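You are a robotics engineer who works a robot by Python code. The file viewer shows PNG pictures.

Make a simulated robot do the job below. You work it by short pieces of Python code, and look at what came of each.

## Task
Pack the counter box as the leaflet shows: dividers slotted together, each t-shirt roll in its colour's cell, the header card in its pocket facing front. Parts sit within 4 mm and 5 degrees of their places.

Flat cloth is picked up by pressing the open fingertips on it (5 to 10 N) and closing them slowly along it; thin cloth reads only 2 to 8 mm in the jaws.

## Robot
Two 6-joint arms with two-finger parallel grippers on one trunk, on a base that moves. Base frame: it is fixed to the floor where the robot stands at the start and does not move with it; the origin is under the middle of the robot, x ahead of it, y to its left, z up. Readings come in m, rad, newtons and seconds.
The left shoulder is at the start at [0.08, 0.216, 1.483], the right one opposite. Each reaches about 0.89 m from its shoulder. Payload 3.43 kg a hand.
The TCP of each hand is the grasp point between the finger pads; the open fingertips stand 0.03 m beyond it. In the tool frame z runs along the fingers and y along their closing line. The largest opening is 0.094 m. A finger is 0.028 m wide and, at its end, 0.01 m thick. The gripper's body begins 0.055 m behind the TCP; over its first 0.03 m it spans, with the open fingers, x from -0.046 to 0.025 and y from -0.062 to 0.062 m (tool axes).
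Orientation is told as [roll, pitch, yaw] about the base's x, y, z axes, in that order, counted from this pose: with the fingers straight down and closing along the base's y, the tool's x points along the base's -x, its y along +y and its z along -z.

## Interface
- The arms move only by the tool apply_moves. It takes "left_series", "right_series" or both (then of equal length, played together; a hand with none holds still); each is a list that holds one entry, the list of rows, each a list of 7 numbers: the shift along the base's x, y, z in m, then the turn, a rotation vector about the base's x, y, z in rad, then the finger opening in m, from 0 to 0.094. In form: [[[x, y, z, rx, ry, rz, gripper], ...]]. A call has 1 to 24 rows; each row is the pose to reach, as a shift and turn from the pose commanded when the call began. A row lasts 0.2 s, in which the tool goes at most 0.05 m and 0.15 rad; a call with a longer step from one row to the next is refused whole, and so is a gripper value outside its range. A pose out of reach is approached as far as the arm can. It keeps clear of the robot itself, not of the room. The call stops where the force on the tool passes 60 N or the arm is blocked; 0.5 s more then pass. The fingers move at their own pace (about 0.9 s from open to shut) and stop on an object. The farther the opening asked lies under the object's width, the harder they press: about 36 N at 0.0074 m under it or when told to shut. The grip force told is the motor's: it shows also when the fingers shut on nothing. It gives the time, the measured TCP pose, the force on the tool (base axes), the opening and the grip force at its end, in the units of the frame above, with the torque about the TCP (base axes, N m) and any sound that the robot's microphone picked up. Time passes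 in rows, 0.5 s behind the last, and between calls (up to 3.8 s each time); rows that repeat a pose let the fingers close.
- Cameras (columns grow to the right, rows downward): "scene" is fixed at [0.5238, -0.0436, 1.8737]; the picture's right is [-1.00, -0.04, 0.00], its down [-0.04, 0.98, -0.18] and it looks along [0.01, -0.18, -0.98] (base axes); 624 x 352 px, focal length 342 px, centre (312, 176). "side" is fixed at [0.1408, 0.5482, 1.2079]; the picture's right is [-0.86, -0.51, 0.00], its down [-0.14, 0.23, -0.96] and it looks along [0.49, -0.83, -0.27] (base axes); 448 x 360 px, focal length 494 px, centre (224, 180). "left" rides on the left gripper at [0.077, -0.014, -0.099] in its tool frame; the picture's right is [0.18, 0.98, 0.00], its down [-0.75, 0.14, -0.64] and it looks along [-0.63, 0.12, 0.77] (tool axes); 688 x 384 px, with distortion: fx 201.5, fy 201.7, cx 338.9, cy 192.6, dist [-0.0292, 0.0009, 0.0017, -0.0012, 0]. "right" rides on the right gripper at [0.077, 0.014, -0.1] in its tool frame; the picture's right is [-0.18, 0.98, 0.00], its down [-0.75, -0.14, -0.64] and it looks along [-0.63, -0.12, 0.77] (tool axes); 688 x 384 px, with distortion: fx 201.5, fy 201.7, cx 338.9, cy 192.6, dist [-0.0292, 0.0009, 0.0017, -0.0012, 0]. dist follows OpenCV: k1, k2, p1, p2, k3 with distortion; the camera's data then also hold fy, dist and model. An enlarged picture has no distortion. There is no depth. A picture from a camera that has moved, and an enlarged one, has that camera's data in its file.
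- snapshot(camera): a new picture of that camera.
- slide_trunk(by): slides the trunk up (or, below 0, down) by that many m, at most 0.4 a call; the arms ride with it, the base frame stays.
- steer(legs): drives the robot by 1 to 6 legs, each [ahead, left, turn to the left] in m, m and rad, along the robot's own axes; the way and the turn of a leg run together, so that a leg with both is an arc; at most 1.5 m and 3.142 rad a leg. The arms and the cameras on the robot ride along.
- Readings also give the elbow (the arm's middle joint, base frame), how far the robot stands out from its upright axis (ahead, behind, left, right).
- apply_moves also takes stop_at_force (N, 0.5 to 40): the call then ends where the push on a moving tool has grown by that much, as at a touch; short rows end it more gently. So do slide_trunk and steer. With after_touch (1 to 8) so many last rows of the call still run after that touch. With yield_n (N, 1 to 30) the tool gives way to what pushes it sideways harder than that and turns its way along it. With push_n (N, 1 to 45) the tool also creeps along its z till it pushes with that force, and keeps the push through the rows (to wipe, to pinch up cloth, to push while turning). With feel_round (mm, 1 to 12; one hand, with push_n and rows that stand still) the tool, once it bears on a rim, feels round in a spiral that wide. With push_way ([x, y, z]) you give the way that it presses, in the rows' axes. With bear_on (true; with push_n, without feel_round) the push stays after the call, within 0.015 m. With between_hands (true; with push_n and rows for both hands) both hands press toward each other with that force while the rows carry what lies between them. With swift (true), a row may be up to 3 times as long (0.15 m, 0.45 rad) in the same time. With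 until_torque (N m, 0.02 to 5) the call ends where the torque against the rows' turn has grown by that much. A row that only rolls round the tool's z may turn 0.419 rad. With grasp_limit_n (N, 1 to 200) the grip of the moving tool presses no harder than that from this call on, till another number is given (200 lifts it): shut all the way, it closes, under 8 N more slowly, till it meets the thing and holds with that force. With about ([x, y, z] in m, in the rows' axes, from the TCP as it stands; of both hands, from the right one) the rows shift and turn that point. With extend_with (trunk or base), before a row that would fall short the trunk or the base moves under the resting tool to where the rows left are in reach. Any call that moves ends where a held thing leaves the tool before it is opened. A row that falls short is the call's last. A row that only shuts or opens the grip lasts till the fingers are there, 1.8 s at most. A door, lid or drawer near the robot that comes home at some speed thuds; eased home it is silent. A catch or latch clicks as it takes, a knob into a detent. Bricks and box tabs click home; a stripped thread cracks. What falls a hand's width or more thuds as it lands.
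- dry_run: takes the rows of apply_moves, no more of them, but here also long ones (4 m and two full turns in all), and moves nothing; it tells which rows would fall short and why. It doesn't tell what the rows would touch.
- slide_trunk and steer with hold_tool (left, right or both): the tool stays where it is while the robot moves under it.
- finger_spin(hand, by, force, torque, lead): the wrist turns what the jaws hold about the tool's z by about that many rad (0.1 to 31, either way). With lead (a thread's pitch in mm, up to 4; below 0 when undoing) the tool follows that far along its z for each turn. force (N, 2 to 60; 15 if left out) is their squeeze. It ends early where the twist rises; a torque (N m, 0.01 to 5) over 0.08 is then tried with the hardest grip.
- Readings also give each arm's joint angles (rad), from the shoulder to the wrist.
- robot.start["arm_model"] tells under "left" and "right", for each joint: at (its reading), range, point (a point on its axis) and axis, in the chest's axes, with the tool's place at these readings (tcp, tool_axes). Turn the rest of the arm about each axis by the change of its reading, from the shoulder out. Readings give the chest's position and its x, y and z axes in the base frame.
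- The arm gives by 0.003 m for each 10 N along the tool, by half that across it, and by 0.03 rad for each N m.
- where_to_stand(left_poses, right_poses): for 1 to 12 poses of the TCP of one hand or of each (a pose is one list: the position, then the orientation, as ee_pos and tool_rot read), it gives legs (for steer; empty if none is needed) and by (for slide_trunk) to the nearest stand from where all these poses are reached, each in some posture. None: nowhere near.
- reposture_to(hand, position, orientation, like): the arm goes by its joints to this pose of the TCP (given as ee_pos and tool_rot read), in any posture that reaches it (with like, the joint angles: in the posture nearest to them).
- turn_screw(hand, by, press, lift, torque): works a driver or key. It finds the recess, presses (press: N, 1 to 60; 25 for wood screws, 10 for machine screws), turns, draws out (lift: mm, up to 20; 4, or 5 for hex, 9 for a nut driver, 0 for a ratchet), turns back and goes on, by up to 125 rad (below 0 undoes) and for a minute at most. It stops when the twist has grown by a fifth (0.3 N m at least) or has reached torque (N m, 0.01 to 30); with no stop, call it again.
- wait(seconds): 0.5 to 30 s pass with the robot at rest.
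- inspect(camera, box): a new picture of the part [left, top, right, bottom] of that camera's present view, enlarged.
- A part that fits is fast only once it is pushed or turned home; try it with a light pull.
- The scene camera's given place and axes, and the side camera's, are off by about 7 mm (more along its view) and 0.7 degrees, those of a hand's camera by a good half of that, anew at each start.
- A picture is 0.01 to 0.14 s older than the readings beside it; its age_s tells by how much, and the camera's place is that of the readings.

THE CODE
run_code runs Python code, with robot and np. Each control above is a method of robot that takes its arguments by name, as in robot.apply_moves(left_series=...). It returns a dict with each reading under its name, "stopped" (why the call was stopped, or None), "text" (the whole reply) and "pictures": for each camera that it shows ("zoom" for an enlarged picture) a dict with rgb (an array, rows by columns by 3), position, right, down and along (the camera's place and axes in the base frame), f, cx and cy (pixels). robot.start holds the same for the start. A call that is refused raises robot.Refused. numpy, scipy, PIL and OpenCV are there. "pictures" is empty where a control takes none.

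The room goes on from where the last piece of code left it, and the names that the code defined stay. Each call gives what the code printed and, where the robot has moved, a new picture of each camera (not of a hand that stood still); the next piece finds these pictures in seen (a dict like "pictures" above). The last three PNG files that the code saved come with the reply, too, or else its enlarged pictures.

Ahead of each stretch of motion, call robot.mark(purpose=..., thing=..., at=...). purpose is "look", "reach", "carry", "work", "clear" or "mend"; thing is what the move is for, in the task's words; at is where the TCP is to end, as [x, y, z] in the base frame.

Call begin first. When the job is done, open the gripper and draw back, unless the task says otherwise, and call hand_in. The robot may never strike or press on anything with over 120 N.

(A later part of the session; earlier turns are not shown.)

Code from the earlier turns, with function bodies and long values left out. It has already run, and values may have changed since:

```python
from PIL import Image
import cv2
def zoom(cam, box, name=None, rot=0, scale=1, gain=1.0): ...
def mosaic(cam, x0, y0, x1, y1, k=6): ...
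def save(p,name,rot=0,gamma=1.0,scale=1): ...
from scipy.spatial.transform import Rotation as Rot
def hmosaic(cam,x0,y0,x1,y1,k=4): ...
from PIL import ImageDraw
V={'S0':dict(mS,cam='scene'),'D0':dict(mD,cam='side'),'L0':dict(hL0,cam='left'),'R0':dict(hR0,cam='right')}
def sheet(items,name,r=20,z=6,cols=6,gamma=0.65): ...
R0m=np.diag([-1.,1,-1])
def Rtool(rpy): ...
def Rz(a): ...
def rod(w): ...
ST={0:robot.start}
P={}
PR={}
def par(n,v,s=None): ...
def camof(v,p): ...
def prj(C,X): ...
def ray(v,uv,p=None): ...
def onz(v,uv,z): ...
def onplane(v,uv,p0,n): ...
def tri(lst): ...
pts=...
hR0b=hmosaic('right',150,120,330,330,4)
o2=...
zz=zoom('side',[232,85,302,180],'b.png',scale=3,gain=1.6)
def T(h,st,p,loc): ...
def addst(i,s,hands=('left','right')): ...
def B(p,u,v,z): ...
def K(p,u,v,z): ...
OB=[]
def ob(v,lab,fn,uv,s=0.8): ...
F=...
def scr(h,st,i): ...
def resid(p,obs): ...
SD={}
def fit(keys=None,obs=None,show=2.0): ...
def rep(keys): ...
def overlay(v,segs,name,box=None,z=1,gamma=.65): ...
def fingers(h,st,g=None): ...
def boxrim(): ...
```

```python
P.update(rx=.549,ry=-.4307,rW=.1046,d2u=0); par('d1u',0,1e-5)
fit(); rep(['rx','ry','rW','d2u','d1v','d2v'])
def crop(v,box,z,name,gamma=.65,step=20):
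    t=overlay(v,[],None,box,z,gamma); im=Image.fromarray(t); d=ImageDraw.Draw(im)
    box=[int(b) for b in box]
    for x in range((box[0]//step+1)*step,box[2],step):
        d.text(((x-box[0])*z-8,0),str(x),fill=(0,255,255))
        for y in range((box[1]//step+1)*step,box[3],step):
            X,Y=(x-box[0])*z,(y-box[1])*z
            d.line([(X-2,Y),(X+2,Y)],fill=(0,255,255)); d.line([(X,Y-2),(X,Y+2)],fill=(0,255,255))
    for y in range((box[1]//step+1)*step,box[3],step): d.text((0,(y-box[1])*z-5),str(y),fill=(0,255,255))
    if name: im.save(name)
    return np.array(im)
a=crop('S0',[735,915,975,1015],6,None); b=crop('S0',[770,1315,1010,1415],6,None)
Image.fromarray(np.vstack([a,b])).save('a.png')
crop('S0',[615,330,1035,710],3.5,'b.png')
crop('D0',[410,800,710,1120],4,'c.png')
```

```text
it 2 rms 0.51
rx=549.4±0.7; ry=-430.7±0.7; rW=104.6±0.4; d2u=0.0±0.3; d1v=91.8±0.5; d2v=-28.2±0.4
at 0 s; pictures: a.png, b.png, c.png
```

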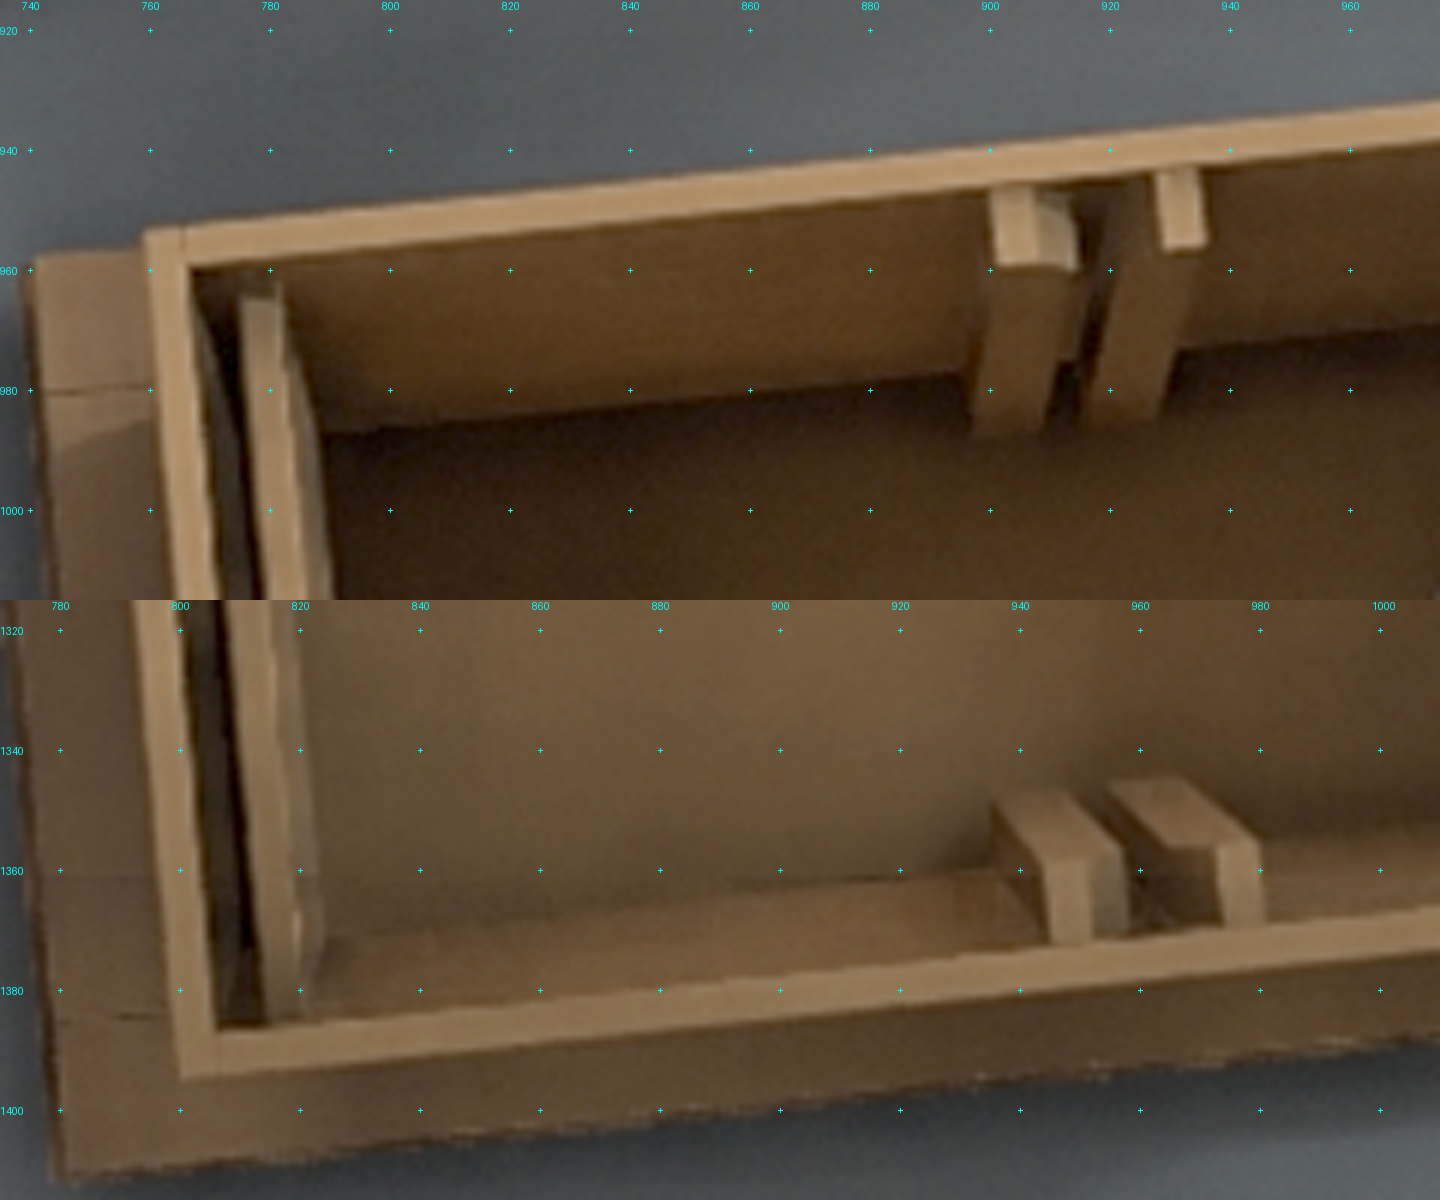

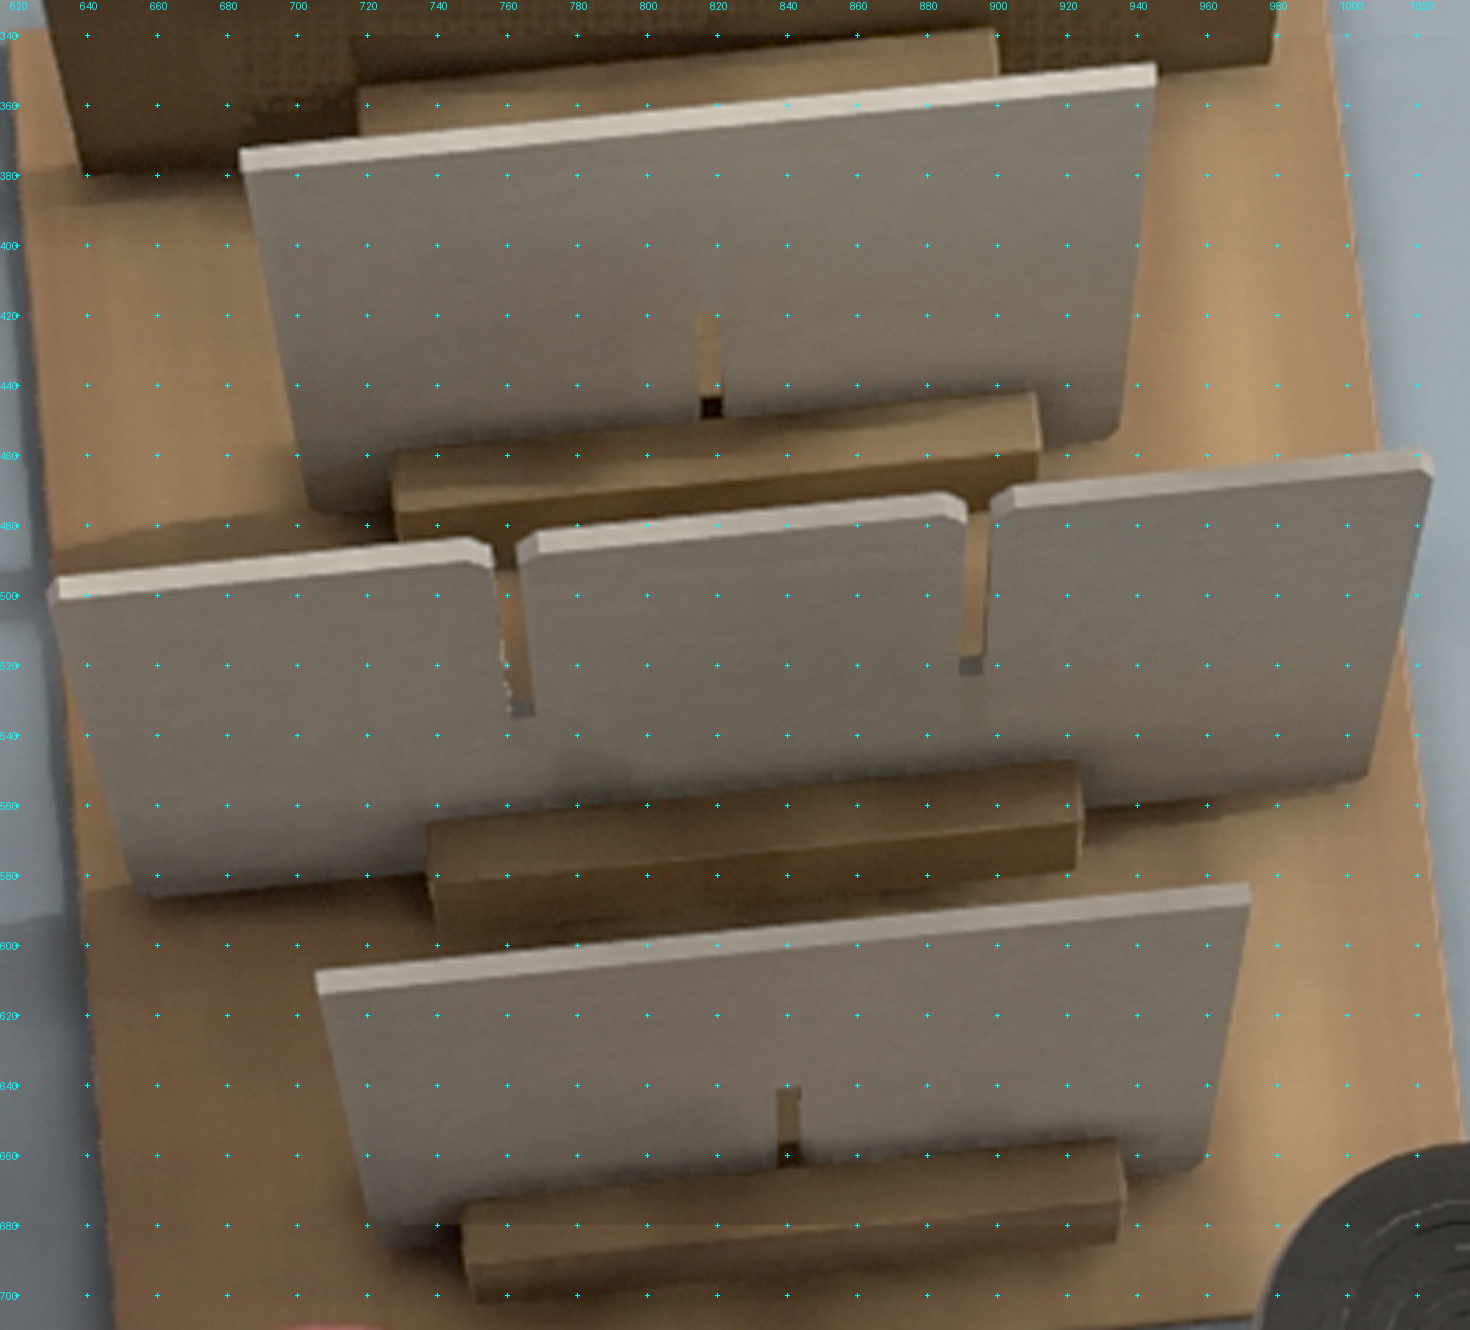

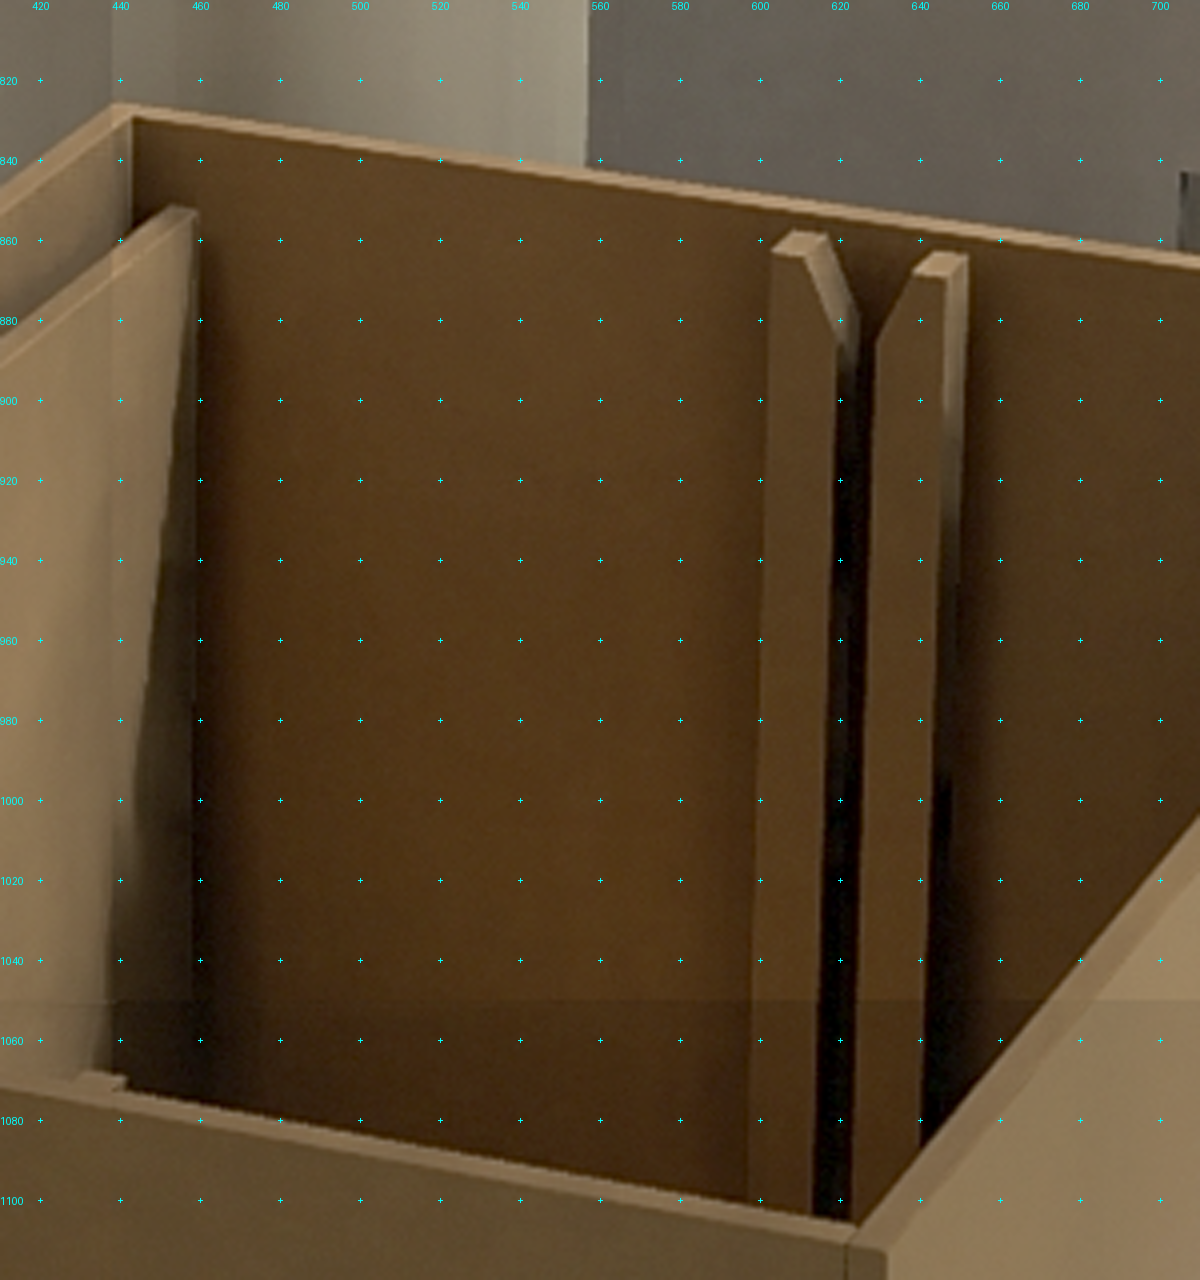

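```python
def inB(X): q=Rz(-P['byaw'])@(X-np.array([P['bx'],P['by'],0])); return (q*1e3).round(1)
def inK(X): q=Rz(-P['ryaw'])@(X-np.array([P['rx'],P['ry'],0])); return (q*1e3).round(1)
ev=lambda a:Rz(a)[:,1]; eu=lambda a:Rz(a)[:,0]
bz=P['bz']
print('inner corner',inB(onz('S0',(766.5,959.5),bz)),inB(onz('S0',(806,1386.7),bz)))
wall=B(P,0,-P['bL']+.003,0); nv=ev(P['byaw'])
print('side inner corner',inB(onplane('D0',(443,829),wall,nv)))
print('pocket wall top',inB(onplane('D0',(452,851),wall,nv)),inB(onplane('D0',(460,852),wall,nv)))
print('guide tops at wall',[inB(onplane('D0',q,wall,nv)) for q in [(608,857.5),(616.5,858.5),(643.5,863),(652,864)]])
gz=bz-.002
print('guide S',[inB(onz('S0',q,gz)) for q in [(901,959.3),(908,958.7),(929,956.7),(936.3,956),(944,1358.7),(951.3,1358),(972.3,1355.8),(979.7,1355)]])
w2=B(P,0,-P['bL']+.009,0)
print('guide slot',[inB(onplane('D0',q,w2,nv)) for q in [(611,864),(619,885),(629,886),(638,868.5),(613,1100),(623,1100)]])
print('pocket S',[inB(onz('S0',q,bz-.008)) for q in [(775,964.5),(781.5,964),(814.3,1385),(821,1385)]])
print('floor',inB(onplane('S0',(850,981),wall,nv)),inB(onplane('L0',(1225,561),wall,nv)))
print('long top',[inK(onz('S0',q,P['dz'])) for q in [(632,501.5),(632,495),(749.5,490),(769,488),(885.5,476.5),(905,475),(1021,464)]])
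print('long tri',[(inK(tri(l)[0]),tri(l)[1]) for l in [[('S0',(769,488)),('D0',(694,654.5)),('L0',(421,656))],[('S0',(885.5,476.5)),('L0',(270,478))],[('S0',(1021,464)),('D0',(974,683)),('L0',(12,180))]]])
nk=ev(P['ryaw']); lp=K(P,0,.0318,0)
print('long plane',[inK(onplane('S0',q,lp,nk)) for q in [(629.5,505),(1024.5,467),(761.3,535),(768,534.3),(889.5,523),(896,522.3),(658,586.5),(1000,554),(1006,551)]])
print('d1',[inK(onplane('S0',q,K(P,0,P['d1v'],0),nk)) for q in [(837,641),(843.7,640.5),(728,687),(953,665)]])
print('d1 L0',[inK(onplane('L0',q,K(P,0,P['d1v'],0),nk)) for q in [(709,496),(714,504)]])
print('card bottom',inK(onz('S0',(639,380),P['rz'])),inK(onz('S0',(978.5,348),P['rz'])),inK(onz('R0',(286,553),P['rz'])),inK(onz('R0',(279,555),P['rz'])),inK(onz('D0',(1007,885),P['rz'])))
print('card top',[inK(onplane('S0',q,K(P,0,-.0885,0),nk)) for q in [(1013.3,81.7),(576.5,121.8)]],inK(onplane('D0',(830,326.5),K(P,0,-.0885,0),nk)))
print('bottoms R0',[inK(onz('R0',q,P['rz'])) for q in [(543,478),(551,476),(431,577),(439,576),(704,504),(712,502)]])
print('table',inK(onplane('D0',(937.3,1060),K(P,0,P['rL'],0),nk)))
for k,(a,b) in {'k1':((785,740),(945,760)),'y1':((105,1100),(339,1100)),'r1':((410,700),(558,700)),'r2':((226,600),(354,600)),'k2':((287,485),(404,485)),'k3':((134,475),(248,475))}.items():
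    c=F[k](P); o=[]
    for uv in (a,b):
        t,d=ray('D0',uv); n=np.cross(d,[0,0,1]); n/=np.linalg.norm(n); o.append(round(float((c-t)@n)*1e3,1))
    print(k,c.round(4),o)
print('leaflet',tri([('S0',(128,654)),('D0',(43,346))]),onz('S0',(579,767),.802),onz('S0',(636,1590),.802))
```

```text
inner corner [ 67.4 -97.1 920.9] [ 67.6  97.1 920.9]
side inner corner [ 67.7 -97.3 921. ]
pocket wall top [ 64.1 -97.3 913.1] [ 61.  -97.3 913.2]
guide tops at wall [array([  4.8, -97.3, 919.1]), array([  1.6, -97.3, 919.2]), array([ -8.3, -97.3, 918.9]), array([-11.4, -97.3, 919. ])]
guide S [array([  4.9, -91.2, 918.9]), array([  1.6, -91.2, 918.9]), array([ -8.3, -91.1, 918.9]), array([-11.7, -91.1, 918.9]), array([  4.6,  91.2, 918.9]), array([  1.3,  91.3, 918.9]), array([ -8.2,  91.3, 918.9]), array([-11.6,  91.2, 918.9])]
guide slot [array([  1.6, -91.3, 919.1]), array([ -1.6, -91.3, 911.8]), array([ -5.2, -91.3, 911.9]), array([ -8.3, -91.3, 918.8]), array([ -1.4, -91.3, 830.1]), array([ -5.2, -91.3, 830.8])]
pocket S [array([ 63.9, -95.5, 912.9]), array([ 60.8, -95.5, 912.9]), array([ 64. ,  97.2, 912.9]), array([ 61. ,  97.5, 912.9])]
floor [ 28.4 -97.3 811.8] [ 61.3 -97.3 808. ]
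long top [array([ 94.3,  32. , 935. ]), array([ 94. ,  28.7, 935. ]), array([ 37.5,  31.9, 935. ]), array([ 28.1,  31.8, 935. ]), array([-28.3,  31.6, 935. ]), array([-37.8,  31.8, 935. ]), array([-94.1,  31.8, 935. ])]
long tri [(array([ 27.9,  31.4, 934.7]), [0.3, 0.3, 0.4]), (array([-28.3,  31.3, 934. ]), [0.1, 0.1]), (array([-94.2,  32. , 934.8]), [0.3, 0.5, 0.7])]
long plane [array([ 96. ,  31.8, 930.2]), array([-96.2,  31.8, 930.5]), array([ 34.6,  31.8, 870.8]), array([ 31.2,  31.8, 870.8]), array([-31.4,  31.8, 870.3]), array([-34.8,  31.8, 870.4]), array([ 93.8,  31.8, 805.7]), array([-93.1,  31.8, 804.9]), array([-96.1,  31.8, 808.9])]
d1 [array([  1.6,  91.8, 870.5]), array([ -1.8,  91.8, 870.2]), array([ 61. ,  91.8, 805.4]), array([-60.7,  91.8, 805.6])]
d1 L0 [array([ -1.7,  91.8, 870.2]), array([  1.3,  91.8, 869.9])]
card bottom [ 94.5 -89.1 804.4] [-95.  -89.  804.4] [-93.8 -88.3 804.4] [-93.8 -91.7 804.4] [-93.7 -92.  804.4]
card top [array([ -93.8,  -88.5, 1070.4]), array([  94.1,  -88.5, 1070.5])] [   4.1  -88.5 1064.7]
bottoms R0 [array([-94.5,  28.7, 804.4]), array([-94.3,  32. , 804.4]), array([-61.2, -32.6, 804.4]), array([-60.6, -29. , 804.4]), array([-61. ,  89.3, 804.4]), array([-61. ,  92.6, 804.4])]
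table [-104.6  114.6  800.4]
k1 [ 0.4443 -0.2717  0.9903] [30.0, -28.3]
y1 [0.4669 0.1029 0.9903] [28.5, -29.2]
r1 [ 0.5905 -0.2428  0.9903] [28.6, -28.8]
r2 [ 0.7491 -0.3437  0.9903] [29.5, -28.5]
k2 [ 0.7835 -0.4424  0.9903] [28.6, -28.6]
k3 [ 0.8697 -0.4318  0.9903] [28.3, -28.8]
leaflet (array([ 0.82274486, -0.26431941,  1.06572851]), [0.5, 0.5]) [ 0.67487575 -0.28506769  0.802     ] [0.62009136 0.1320601  0.802     ]
at 0 s; pictures: none, as the robot has not moved
```

```python
mW=mosaic('scene',240,0,624,352,k=3); V['SW']=dict(mW,cam='scene',st=0)
save(mW,'a.png',gamma=.7)
hW=hmosaic('right',0,0,688,200,2); V['RW']=dict(hW,cam='right',st=0); save(hW,'b.png',gamma=.6)
```

```text
at 0 s; pictures: a.png, b.png
```

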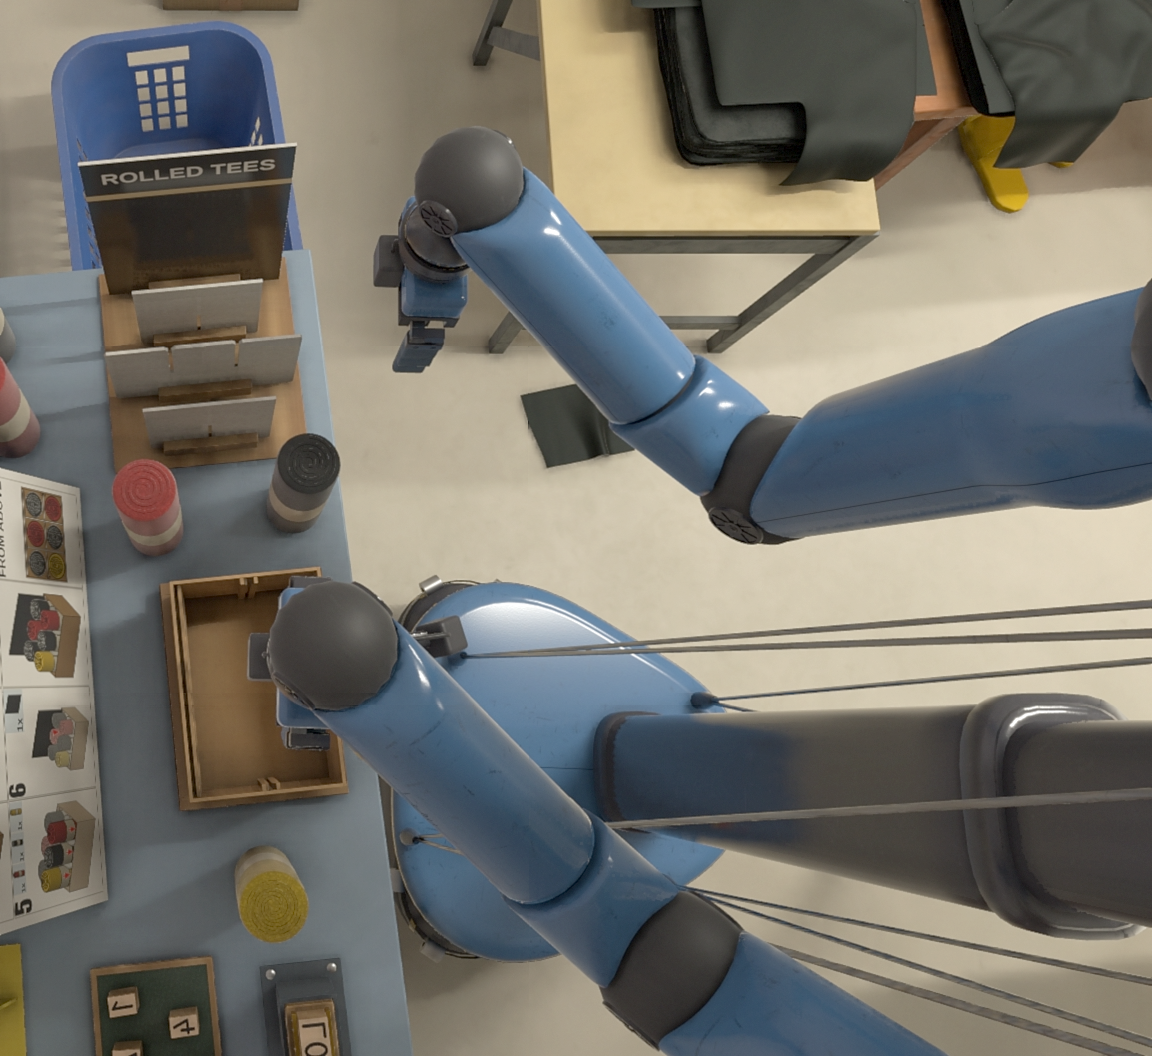

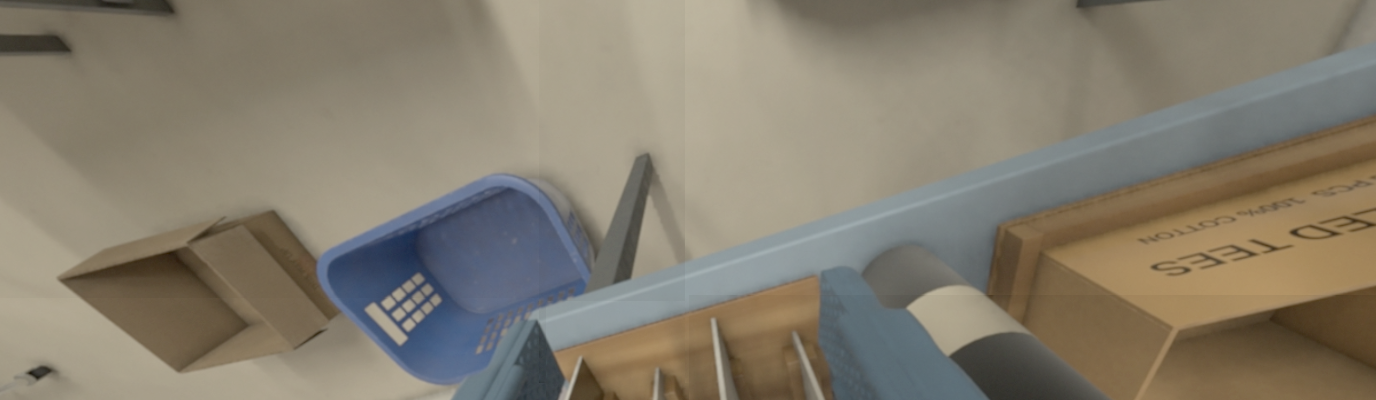

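```python
print('cloth',[onz('SW',q,0).round(3) for q in [(547,467),(634,449),(521,394)]])
print('wheel',[onz('SW',q,.1).round(3) for q in [(430,578),(470,580),(400,620),(395,880),(440,960)]])
print('leg',onz('RW',(645,155),0).round(3),onz('RW',(1080,5),0).round(3),'other table',onz('SW',(497,351),0).round(3),onz('SW',(555,232),.75).round(3))
print('table edge',onz('SW',(310,251),.8).round(3),onz('SW',(410,1050),.8).round(3))
print('wall',onz('S0',(160,600),.8), onz('S0',(365,100),0.08))
AM=robot.start['arm_model']
def fk(h,q,full=False):
    m=AM[h]; R=np.eye(3); t=np.zeros(3); pts_=[]; ax=[]
    for i in range(7):
        a=np.array(m['axis'][i]); pt=np.array(m['point'][i])
        pts_.append(R@pt+t); ax.append(R@a)
        Ri=rod(a*(q[i]-m['at'][i])); t=t+R@(pt-Ri@pt); R=R@Ri
    X=R@np.array(m['tcp'])+t; RR=R@np.array(m['tool_axes']).T
    return (X,RR,pts_,ax) if full else (X,RR)
def ik(h,X,R,q0):
    q=np.array(q0,float)
    for it in range(80):
        x,r,pp,ax=fk(h,q,True)
        e=np.r_[X-x,0.3*cv2.Rodrigues(R@r.T)[0].ravel()]
        if np.linalg.norm(e)<1e-4: break
        J=np.array([np.r_[np.cross(ax[i],x-pp[i]),0.3*ax[i]] for i in range(7)]).T
        dq=J.T@np.linalg.solve(J@J.T+1e-4*np.eye(6),e); q+=dq*min(1,.3/np.abs(dq).max())
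    rg=np.array(AM[h]['range']); mg=np.minimum(q-rg[:,0],rg[:,1]-q); mg[2]=9
    return q,(mg.min() if np.linalg.norm(e)<1e-3 else -1),int(mg.argmin())
def Rg(yaw,lean): return Rz(yaw)@rod([0,-lean,0])@R0m   # fingers lean toward heading yaw
def ikw(h,X,R,st,q0=None):
    bx,by,hd,cz=st
    return ik(h,Rz(-hd)@(np.array(X)-[bx,by,cz]),Rz(-hd)@R,q0 if q0 is not None else [0,0.1,0,1.8,0,-1.5,0])
TH=P['byaw']; d=np.radians
def cell(r,c): return B(P,-.00335+(.0329 if r=='b' else -.0329),c*.0658,0)[:2]
def poses(ph=d(30)):
    L=[]
    for n,v in [('dl',.0303),('d1',.0903),('d2',-.03)]:
        for z in (.945,1.14): L.append((n,'right',K(P,0,v,z),Rg(TH,ph)))
    for z in (.95,1.1): L.append(('dlp','right',B(P,0,0,z),Rg(TH+d(90),ph)))
    for v in (-.033,.033):
        for z in (.95,1.14): L.append(('dp','right',B(P,0,v,z),Rg(TH,ph)))
    for k,y in [('k1',30),('r1',20),('r2',5),('k2',-5),('k3',0)]:
        for z in (.99,1.19): L.append((k,'right',np.r_[F[k](P)[:2],z],Rg(d(y),ph)))
    for r,c in [('b',1),('b',0),('b',-1),('f',0),('f',-1)]:
        for z in (.99,1.19): L.append((r+str(c),'right',np.r_[cell(r,c),z],Rg(TH+d(45),ph)))
    for z in (.99,1.15):
        L.append(('y1','left',np.r_[F['y1'](P)[:2],z],Rg(d(10),ph))); L.append(('yp','left',np.r_[cell('f',1),z],Rg(TH,ph)))
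    for z in (1.07,1.22): L.append(('c','right',K(P,0,-.09,z),Rg(TH,ph))); L.append(('cp','right',B(P,.066,0,z),Rg(TH+d(90),ph)))
    return L
for st in [(.12,-.17,0,1.5),(.08,-.17,.14,1.5),(.09,-.2,.14,1.5),(.05,-.2,.3,1.5)]:
    print(st,[(n,round(X[2],2),round(m,2),j) for n,h,X,R in poses() for q,m,j in [ikw(h,X,R,st)] if m<.25])
```

```text
cloth [array([-0.085, -0.546,  0.   ]), array([-0.25 , -0.587,  0.   ]), array([-0.039, -0.688,  0.   ])]
wheel [array([ 0.156, -0.311,  0.1  ]), array([ 0.087, -0.31 ,  0.1  ]), array([ 0.209, -0.236,  0.1  ]), array([0.216, 0.194, 0.1  ]), array([0.142, 0.315, 0.1  ])]
leg [ 0.46  -0.524  0.   ] [0.363 0.381 0.   ] other table [ 0.006 -0.773  0.   ] [ 0.141 -0.629  0.75 ]
table edge [ 0.434 -0.569  0.8  ] [0.321 0.259 0.8  ]
wall [ 0.90927226 -0.37026911  0.8       ] [ 1.02667607 -1.10103047  0.08      ]
(0.12, -0.17, 0, 1.5) [('dl', np.float64(1.14), np.float64(0.13), 3), ('d1', np.float64(1.14), np.float64(0.1), 3), ('d2', np.float64(1.14), np.float64(0.19), 3), ('dlp', np.float64(1.1), np.float64(0.17), 5), ('dp', np.float64(1.14), np.float64(0.13), 5), ('dp', np.float64(1.14), np.float64(0.13), 5), ('k1', np.float64(1.19), np.float64(-0.17), 3), ('r1', np.float64(1.19), np.float64(0.08), 5), ('r2', np.float64(1.19), np.float64(0.24), 5), ('b1', np.float64(1.19), np.float64(0.14), 5), ('b0', np.float64(1.19), np.float64(0.09), 5), ('b-1', np.float64(1.19), np.float64(0.05), 5), ('f0', np.float64(1.19), np.float64(0.06), 5), ('f-1', np.float64(1.19), np.float64(0.03), 5), ('y1', np.float64(1.15), np.float64(-0.08), 3), ('yp', np.float64(1.15), np.float64(-0.1), 3), ('c', np.float64(1.22), np.float64(-0.11), 5), ('cp', np.float64(1.22), np.float64(-0.11), 5)]
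(0.08, -0.17, 0.14, 1.5) [('dl', np.float64(1.14), np.float64(0.16), 3), ('d1', np.float64(1.14), np.float64(0.13), 3), ('d2', np.float64(1.14), np.float64(0.19), 5), ('dlp', np.float64(1.1), np.float64(0.15), 5), ('dp', np.float64(1.14), np.float64(0.15), 5), ('dp', np.float64(1.14), np.float64(0.14), 5), ('k1', np.float64(1.19), np.float64(-0.16), 3), ('r1', np.float64(1.19), np.float64(0.08), 5), ('b1', np.float64(1.19), np.float64(0.14), 5), ('b0', np.float64(1.19), np.float64(0.09), 5), ('b-1', np.float64(1.19), np.float64(0.04), 5), ('f0', np.float64(1.19), np.float64(0.05), 5), ('f-1', np.float64(1.19), np.float64(0.02), 5), ('y1', np.float64(1.15), np.float64(0.09), 3), ('yp', np.float64(1.15), np.float64(0.06), 3), ('cp', np.float64(1.07), np.float64(0.25), 5), ('c', np.float64(1.22), np.float64(-0.1), 5), ('cp', np.float64(1.22), np.float64(-0.12), 5)]
(0.09, -0.2, 0.14, 1.5) [('dl', np.float64(1.14), np.float64(0.12), 3), ('d1', np.float64(1.14), np.float64(0.11), 3), ('d2', np.float64(1.14), np.float64(0.17), 3), ('dlp', np.float64(1.1), np.float64(0.19), 5), ('dp', np.float64(1.14), np.float64(0.13), 5), ('dp', np.float64(1.14), np.float64(0.13), 5), ('k1', np.float64(1.19), np.float64(-0.15), 3), ('r1', np.float64(1.19), np.float64(0.08), 5), ('r2', np.float64(1.19), np.float64(0.25), 5), ('b1', np.float64(1.19), np.float64(0.16), 5), ('b0', np.float64(1.19), np.float64(0.11), 5), ('b-1', np.float64(1.19), np.float64(0.06), 5), ('f0', np.float64(1.19), np.float64(0.07), 5), ('f-1', np.float64(1.19), np.float64(0.03), 5), ('y1', np.float64(1.15), np.float64(0.08), 3), ('yp', np.float64(1.15), np.float64(0.01), 3), ('c', np.float64(1.22), np.float64(-0.11), 5), ('cp', np.float64(1.22), np.float64(-0.09), 5)]
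(0.05, -0.2, 0.3, 1.5) [('dl', np.float64(1.14), np.float64(0.15), 3), ('d1', np.float64(1.14), np.float64(0.13), 3), ('d2', np.float64(1.14), np.float64(0.2), 5), ('dlp', np.float64(1.1), np.float64(0.16), 5), ('dp', np.float64(1.14), np.float64(0.14), 5), ('dp', np.float64(1.14), np.float64(0.14), 5), ('k1', np.float64(1.19), np.float64(-0.15), 3), ('r1', np.float64(1.19), np.float64(0.08), 5), ('b1', np.float64(1.19), np.float64(0.15), 5), ('b0', np.float64(1.19), np.float64(0.1), 5), ('b-1', np.float64(1.19), np.float64(0.05), 5), ('f0', np.float64(1.19), np.float64(0.06), 5), ('f-1', np.float64(1.19), np.float64(0.03), 5), ('y1', np.float64(1.15), np.float64(0.21), 5), ('yp', np.float64(1.15), np.float64(0.18), 5), ('c', np.float64(1.22), np.float64(-0.1), 5), ('cp', np.float64(1.22), np.float64(-0.11), 5)]
at 0 s; pictures: none, as the robot has not moved
```

```python
def inT(h,st,X): s=ST[st]; return ((Rtool(s[h+'_tool_rot']).T@(X-np.array(s[h+'_ee_pos'])))*1e3).round(1)
pl_=T('left',0,P,[.024,0,0])
print('plate',[inT('left',0,onplane('L0',q,pl_,np.array([1.,0,0]))) for q in [(890,850),(2050,988),(712,1092),(2213,1220)]])
print('blue',[inT('left',0,onplane('D0',q,pl_,np.array([1.,0,0]))) for q in [(645,290),(783,262),(783,200),(650,180)]])
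print('blue S',[inT('left',0,onz('S0',q,1.0587+.1)) for q in [(1010,968),(1010,1243),(916,1057),(916,1150)]])
CUR=dict(robot.start)
def pose(h,s=None):
    s=s or CUR; return np.array(s[h+'_ee_pos'],float),Rtool(s[h+'_tool_rot'])
GR={'left':.094,'right':.094}
def dense(h,wps,blend):
    X0,Rc=pose(h); W=[(X0,Rc,GR[h])]
    for X,R,g in wps: W.append((np.array(X,float),W[-1][1] if R is None else R,W[-1][2] if g is None else g))
    Q=np.array([np.r_[X-X0,Rot.from_matrix(R@Rc.T).as_rotvec(),g] for X,R,g in W])
    out=[Q[0]]
    for i in range(1,len(Q)-1):
        l0=np.linalg.norm(Q[i,:3]-Q[i-1,:3])+1e-9; l1=np.linalg.norm(Q[i+1,:3]-Q[i,:3])+1e-9
        bl=blend[i-1] if np.ndim(blend) else blend
        a=Q[i]+(Q[i-1]-Q[i])*min(.5,bl/l0); b=Q[i]+(Q[i+1]-Q[i])*min(.5,bl/l1)
        p0=out[-1]; out+=[p0+(a-p0)*t for t in np.linspace(0,1,20)[1:]]
        out+=[(1-t)**2*a+2*t*(1-t)*Q[i]+t*t*b for t in np.linspace(0,1,20)[1:]]
    p0=out[-1]; out+=[p0+(Q[-1]-p0)*t for t in np.linspace(0,1,20)[1:]]
    return np.array(out)
def plan(h,wps,blend=.03,v=.04,w=.12,n=None):
    D=dense(h,wps,blend); dd=np.diff(D,axis=0)
    c=np.r_[0,np.cumsum(np.maximum.reduce([np.linalg.norm(dd[:,:3],axis=1)/v,np.linalg.norm(dd[:,3:6],axis=1)/w,np.abs(dd[:,6])/.03])+1e-9)]
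    if n is None: n=int(np.ceil(c[-1]+2))
    wt=np.minimum(1,np.minimum(np.arange(1,n+1),np.arange(n,0,-1))/3.)
    s=np.cumsum(wt)/wt.sum()*c[-1]
    rows=np.array([np.interp(s,c,D[:,j]) for j in range(7)]).T
    rows[:,6]=np.clip(rows[:,6],0,.094)
    return rows
def show(r,hs=('left','right')):
    print('t',r['t'],'stopped:',r['stopped'])
    for h in hs: print(h,r[h+'_ee_pos'],r[h+'_tool_rot'],'F',r[h+'_contact_force'],'M',r[h+'_moment'],'gap',r[h+'_finger_gap'],r[h+'_gripper_force'],'q',r[h+'_joint angles'])
    known=('t:','left_','right_','chest axes','stands out')
    print(' | '.join(l for l in r['text'].split('\n') if not l.startswith(known) or 'mean' in l))
def run(**kw):
    global CUR
    a={}; hs=[]
    for h in ('left','right'):
        if h in kw:
            rows=np.array(kw.pop(h)); a[h+'_series']=[rows.round(5).tolist()]; hs.append(h)
    r=robot.apply_moves(**a,**kw); CUR=r
    for h in hs: GR[h]=a[h+'_series'][0][-1][6]
    show(r,hs); return r
def check(h,rows):
    X0,Rc=pose(h); cp=np.array(CUR['chest position']); CA=np.array(CUR['chest axes']).T; q=CUR[h+'_joint angles']; o=[]
    for r in rows:
        q,m,j=ik(h,CA.T@(X0+r[:3]-cp),CA.T@rod(r[3:6])@Rc,q); o.append((round(float(m),2),j))
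    print(h,len(rows),'rows; min margin',min(o),'| dry:',robot.dry_run(**{h+'_series':[np.array(rows).round(5).tolist()]})['text'][:300])
STN=(.055,-.16,.2)
def poses2():
    L=[]; p3=d(30); p4=d(40)
    for n,v in [('dl',.0303),('d1',.0903),('d2',-.03)]:
        for z in (.945,1.145): L.append((n,'right',K(P,-.008,v,z),Rg(TH,p3)))
    for z in (.95,1.145): L.append(('dlp','right',B(P,0,0,z),Rg(TH+d(90),p3)))
    for v in (-.033,.033):
        for z in (.95,1.145): L.append(('dp','right',B(P,-.01,v,z),Rg(TH,p3)))
    for k,y in [('k1',25),('r1',20),('r2',5),('k2',-5),('k3',-5)]:
        for z in (.985,1.145): L.append((k,'right',np.r_[F[k](P)[:2],z]-.016*eu(d(y)),Rg(d(y),p4)))
    for r,c in [('b',1),('b',0),('b',-1),('f',0),('f',-1)]:
        for z in (.99,1.145): L.append((r+str(c),'right',np.r_[cell(r,c),z]-.016*eu(TH+d(45)),Rg(TH+d(45),p4)))
    for z in (.985,1.145):
        L.append(('y1','left',np.r_[F['y1'](P)[:2],z]-.016*eu(0),Rg(0,p4))); L.append(('yp','left',np.r_[cell('f',1),z]-.016*eu(0),Rg(0,p4)))
    for z in (1.07,1.21): L.append(('c','right',K(P,0,-.09,z),Rg(TH,p4))); L.append(('cp','right',B(P,.066,0,z),Rg(TH+d(90),p4)))
    return L
print([(n,round(float(X[2]),2),round(float(m),2),j) for n,h,X,R in poses2() for q,m,j in [ikw(h,X,R,STN+(1.483,))] if m<.25 or n=='k3'])
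def before(X,R): return Rz(-STN[2])@(np.array(X)-[STN[0],STN[1],0]),Rz(-STN[2])@R
Xr,Rr=before(K(P,-.008,.0303,1.075),Rg(TH,d(30))); Xl,Rl=before([.46,.17,1.16],Rg(d(10),d(40)))
print(Xr,Xl)
rl=plan('left',[(Xl,Rl,.08)]); rr=plan('right',[([.37,-.41,1.06],Rg(-.03,d(14)),.07),(Xr,Rr,.03)],n=len(rl))
check('left',rl); check('right',rr)
```

```text
plate [array([ 24. , -46.6, -56.1]), array([ 23.9,  46.5, -55.8]), array([ 24. , -46.7, -74.4]), array([ 23.9,  46.7, -74.4])]
blue [array([ 23.9,  45.3, -75.2]), array([ 24. , -47.6, -74.9]), array([ 24. , -45.6, -93.2]), array([  23.9,   44.2, -104.1])]
blue S [array([ -15.5,  -46.9, -100. ]), array([ -13.5,   47.5, -100. ]), array([ -47.4,  -14.6, -100. ]), array([ -46.4,   17.3, -100. ])]
[('dl', 1.15, 0.13, 5), ('d1', 1.15, 0.1, 3), ('d2', 1.15, 0.11, 5), ('dlp', 1.15, -0.04, 5), ('dp', 1.15, 0.08, 5), ('dp', 1.15, 0.07, 5), ('k1', 1.15, -0.13, 3), ('r1', 1.15, 0.22, 3), ('k3', 0.98, 0.84, 3), ('k3', 1.15, 0.73, 5), ('b-1', 1.15, 0.2, 3), ('f0', 1.15, 0.1, 3), ('f-1', 1.15, 0.03, 3), ('y1', 1.15, 0.09, 3), ('yp', 1.15, 0.06, 3), ('c', 1.21, 0.08, 5), ('cp', 1.21, -0.03, 5)]
[ 0.42463774 -0.33279789  1.075     ] [0.46248784 0.24296089 1.16      ]
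left 11 rows; min margin (-0.01, 5) | dry: every row is in reach
right 11 rows; min margin (0.05, 5) | dry: every row is in reach
at 0 s; pictures: scene, side
```

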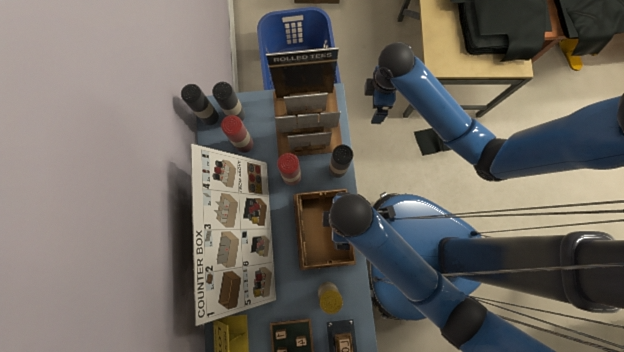

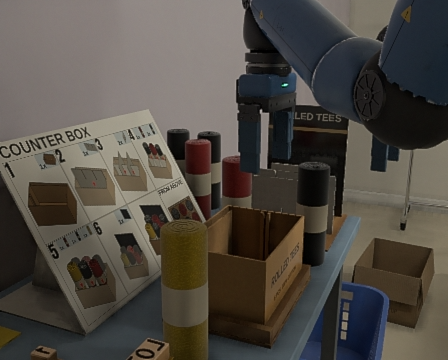

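```python
STN=(.04,-.165,.2)
Xr,Rr=before(K(P,-.008,.0303,1.075),Rg(TH,d(30))); Xl,Rl=before([.46,.17,1.16],Rg(d(10),d(40)))
rl=plan('left',[(Xl,Rl,.08)]); rr=plan('right',[([.37,-.41,1.06],Rg(-.03,d(14)),.07),(Xr,Rr,.03)],n=len(rl))
robot.mark(purpose='reach',thing='long divider',at=K(P,-.008,.0303,1.075).round(4).tolist())
run(left=rl,right=rr)
th=STN[2]; A=np.array([[np.sin(th),-(1-np.cos(th))],[1-np.cos(th),np.sin(th)]])/th
leg=np.linalg.solve(A,STN[:2]); print(leg)
if CUR['stopped'] is None and abs(CUR['right_ee_pos'][2]-1.075)<.005:
    CUR=robot.steer(legs=[[float(leg[0]),float(leg[1]),th]]); show(CUR)
```

```text
t 3.0 stopped: None
left [0.4769, 0.2441, 1.1606] [-0.003, -0.7, -0.028] F [0.5, -0.4, -0.1] M [0.01, 0.01, 0.0] gap 0.079 0.0 q [0.12, -0.058, 0.0, 2.412, 0.098, -1.66, -0.105]
right [0.4404, -0.332, 1.0747] [0.0, -0.524, -0.062] F [-0.4, 0.4, -0.3] M [0.02, 0.0, 0.03] gap 0.0297 0.0 q [0.403, -0.131, 0.0, 2.248, 0.169, -1.62, -0.291]
left joints allow a turn about the tool's z of: [2.793, -2.967] | right joints allow a turn about the tool's z of: [3.142, -2.618] | trunk travel left (down, up): [-0.814, 0.026] | robot x, y, heading: [-0.004, 0.001, 0.004] | chest position: [0.0, -0.0002, 1.4816]
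[ 0.02336658 -0.16844963]
t 5.1 stopped: None
left [0.4607, 0.165, 1.1602] [-0.001, -0.699, 0.172] F [0.4, 0.1, -1.0] M [-0.02, 0.01, 0.04] gap 0.079 0.1 q [0.12, -0.058, 0.0, 2.41, 0.098, -1.658, -0.105]
right [0.5378, -0.4065, 1.0745] [0.003, -0.522, 0.139] F [0.4, 0.5, -0.1] M [0.0, 0.03, 0.0] gap 0.0297 0.1 q [0.401, -0.131, 0.0, 2.248, 0.168, -1.618, -0.291]
trunk travel left (down, up): [-0.814, 0.026] | robot x, y, heading: [0.0392, -0.1649, 0.203] | chest position: [0.0413, -0.168, 1.4817]
at 5 s; pictures: scene, right, left, side
```

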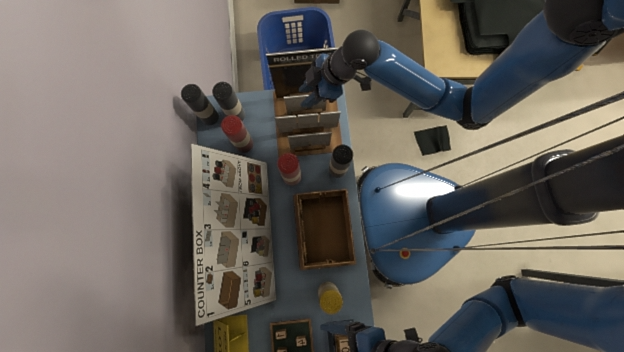

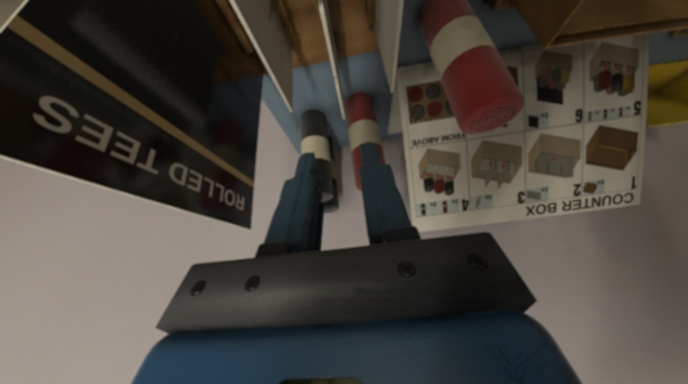

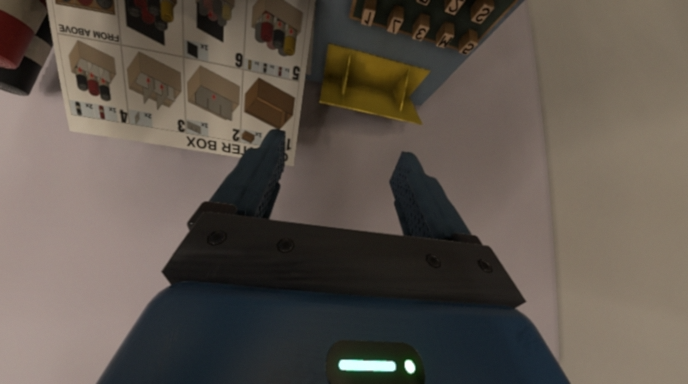

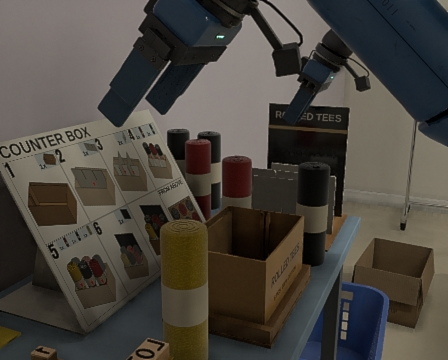

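```python
addst(1,CUR)
V['R1']=dict(hmosaic('right',150,0,560,240,4),cam='right',st=1)
V['D1']=dict(mosaic('side',90,0,390,150,k=5),cam='side',st=1)
V['S1']=dict(mosaic('scene',260,25,385,275),cam='scene',st=1)
def plate(v,W,z0,z1,u0=0): return [K(P,u0+a,v,z) for a,z in [(-W,z0),(-W,z1),(W,z1),(W,z0),(-W,z0)]]
def circ(c,z,r=.0287): return [np.array([c[0]+r*np.cos(a),c[1]+r*np.sin(a),z]) for a in np.linspace(0,2*np.pi,40)]
rack=[plate(.0318,.0962,P['rz'],P['dz']),plate(P['d1v'],P['dW'],P['rz'],P['dz']),plate(P['d2v'],P['dW'],P['rz'],P['dz']),plate(-.0885,.094,P['rz'],1.0644)]
rolls=[circ(F[k](P),.986) for k in ['k1','k2','k3','r1','r2','y1']]
overlay('R1',rack+rolls+boxrim()+fingers('right',1),'a.png',gamma=.5)
overlay('D1',rack+fingers('left',1)+fingers('right',1),'b.png')
overlay('S1',rack+rolls+boxrim()+fingers('right',1),'c.png',[0,0,750,900],1.6)
```

```text
at 5 s; pictures: a.png, b.png, c.png
```

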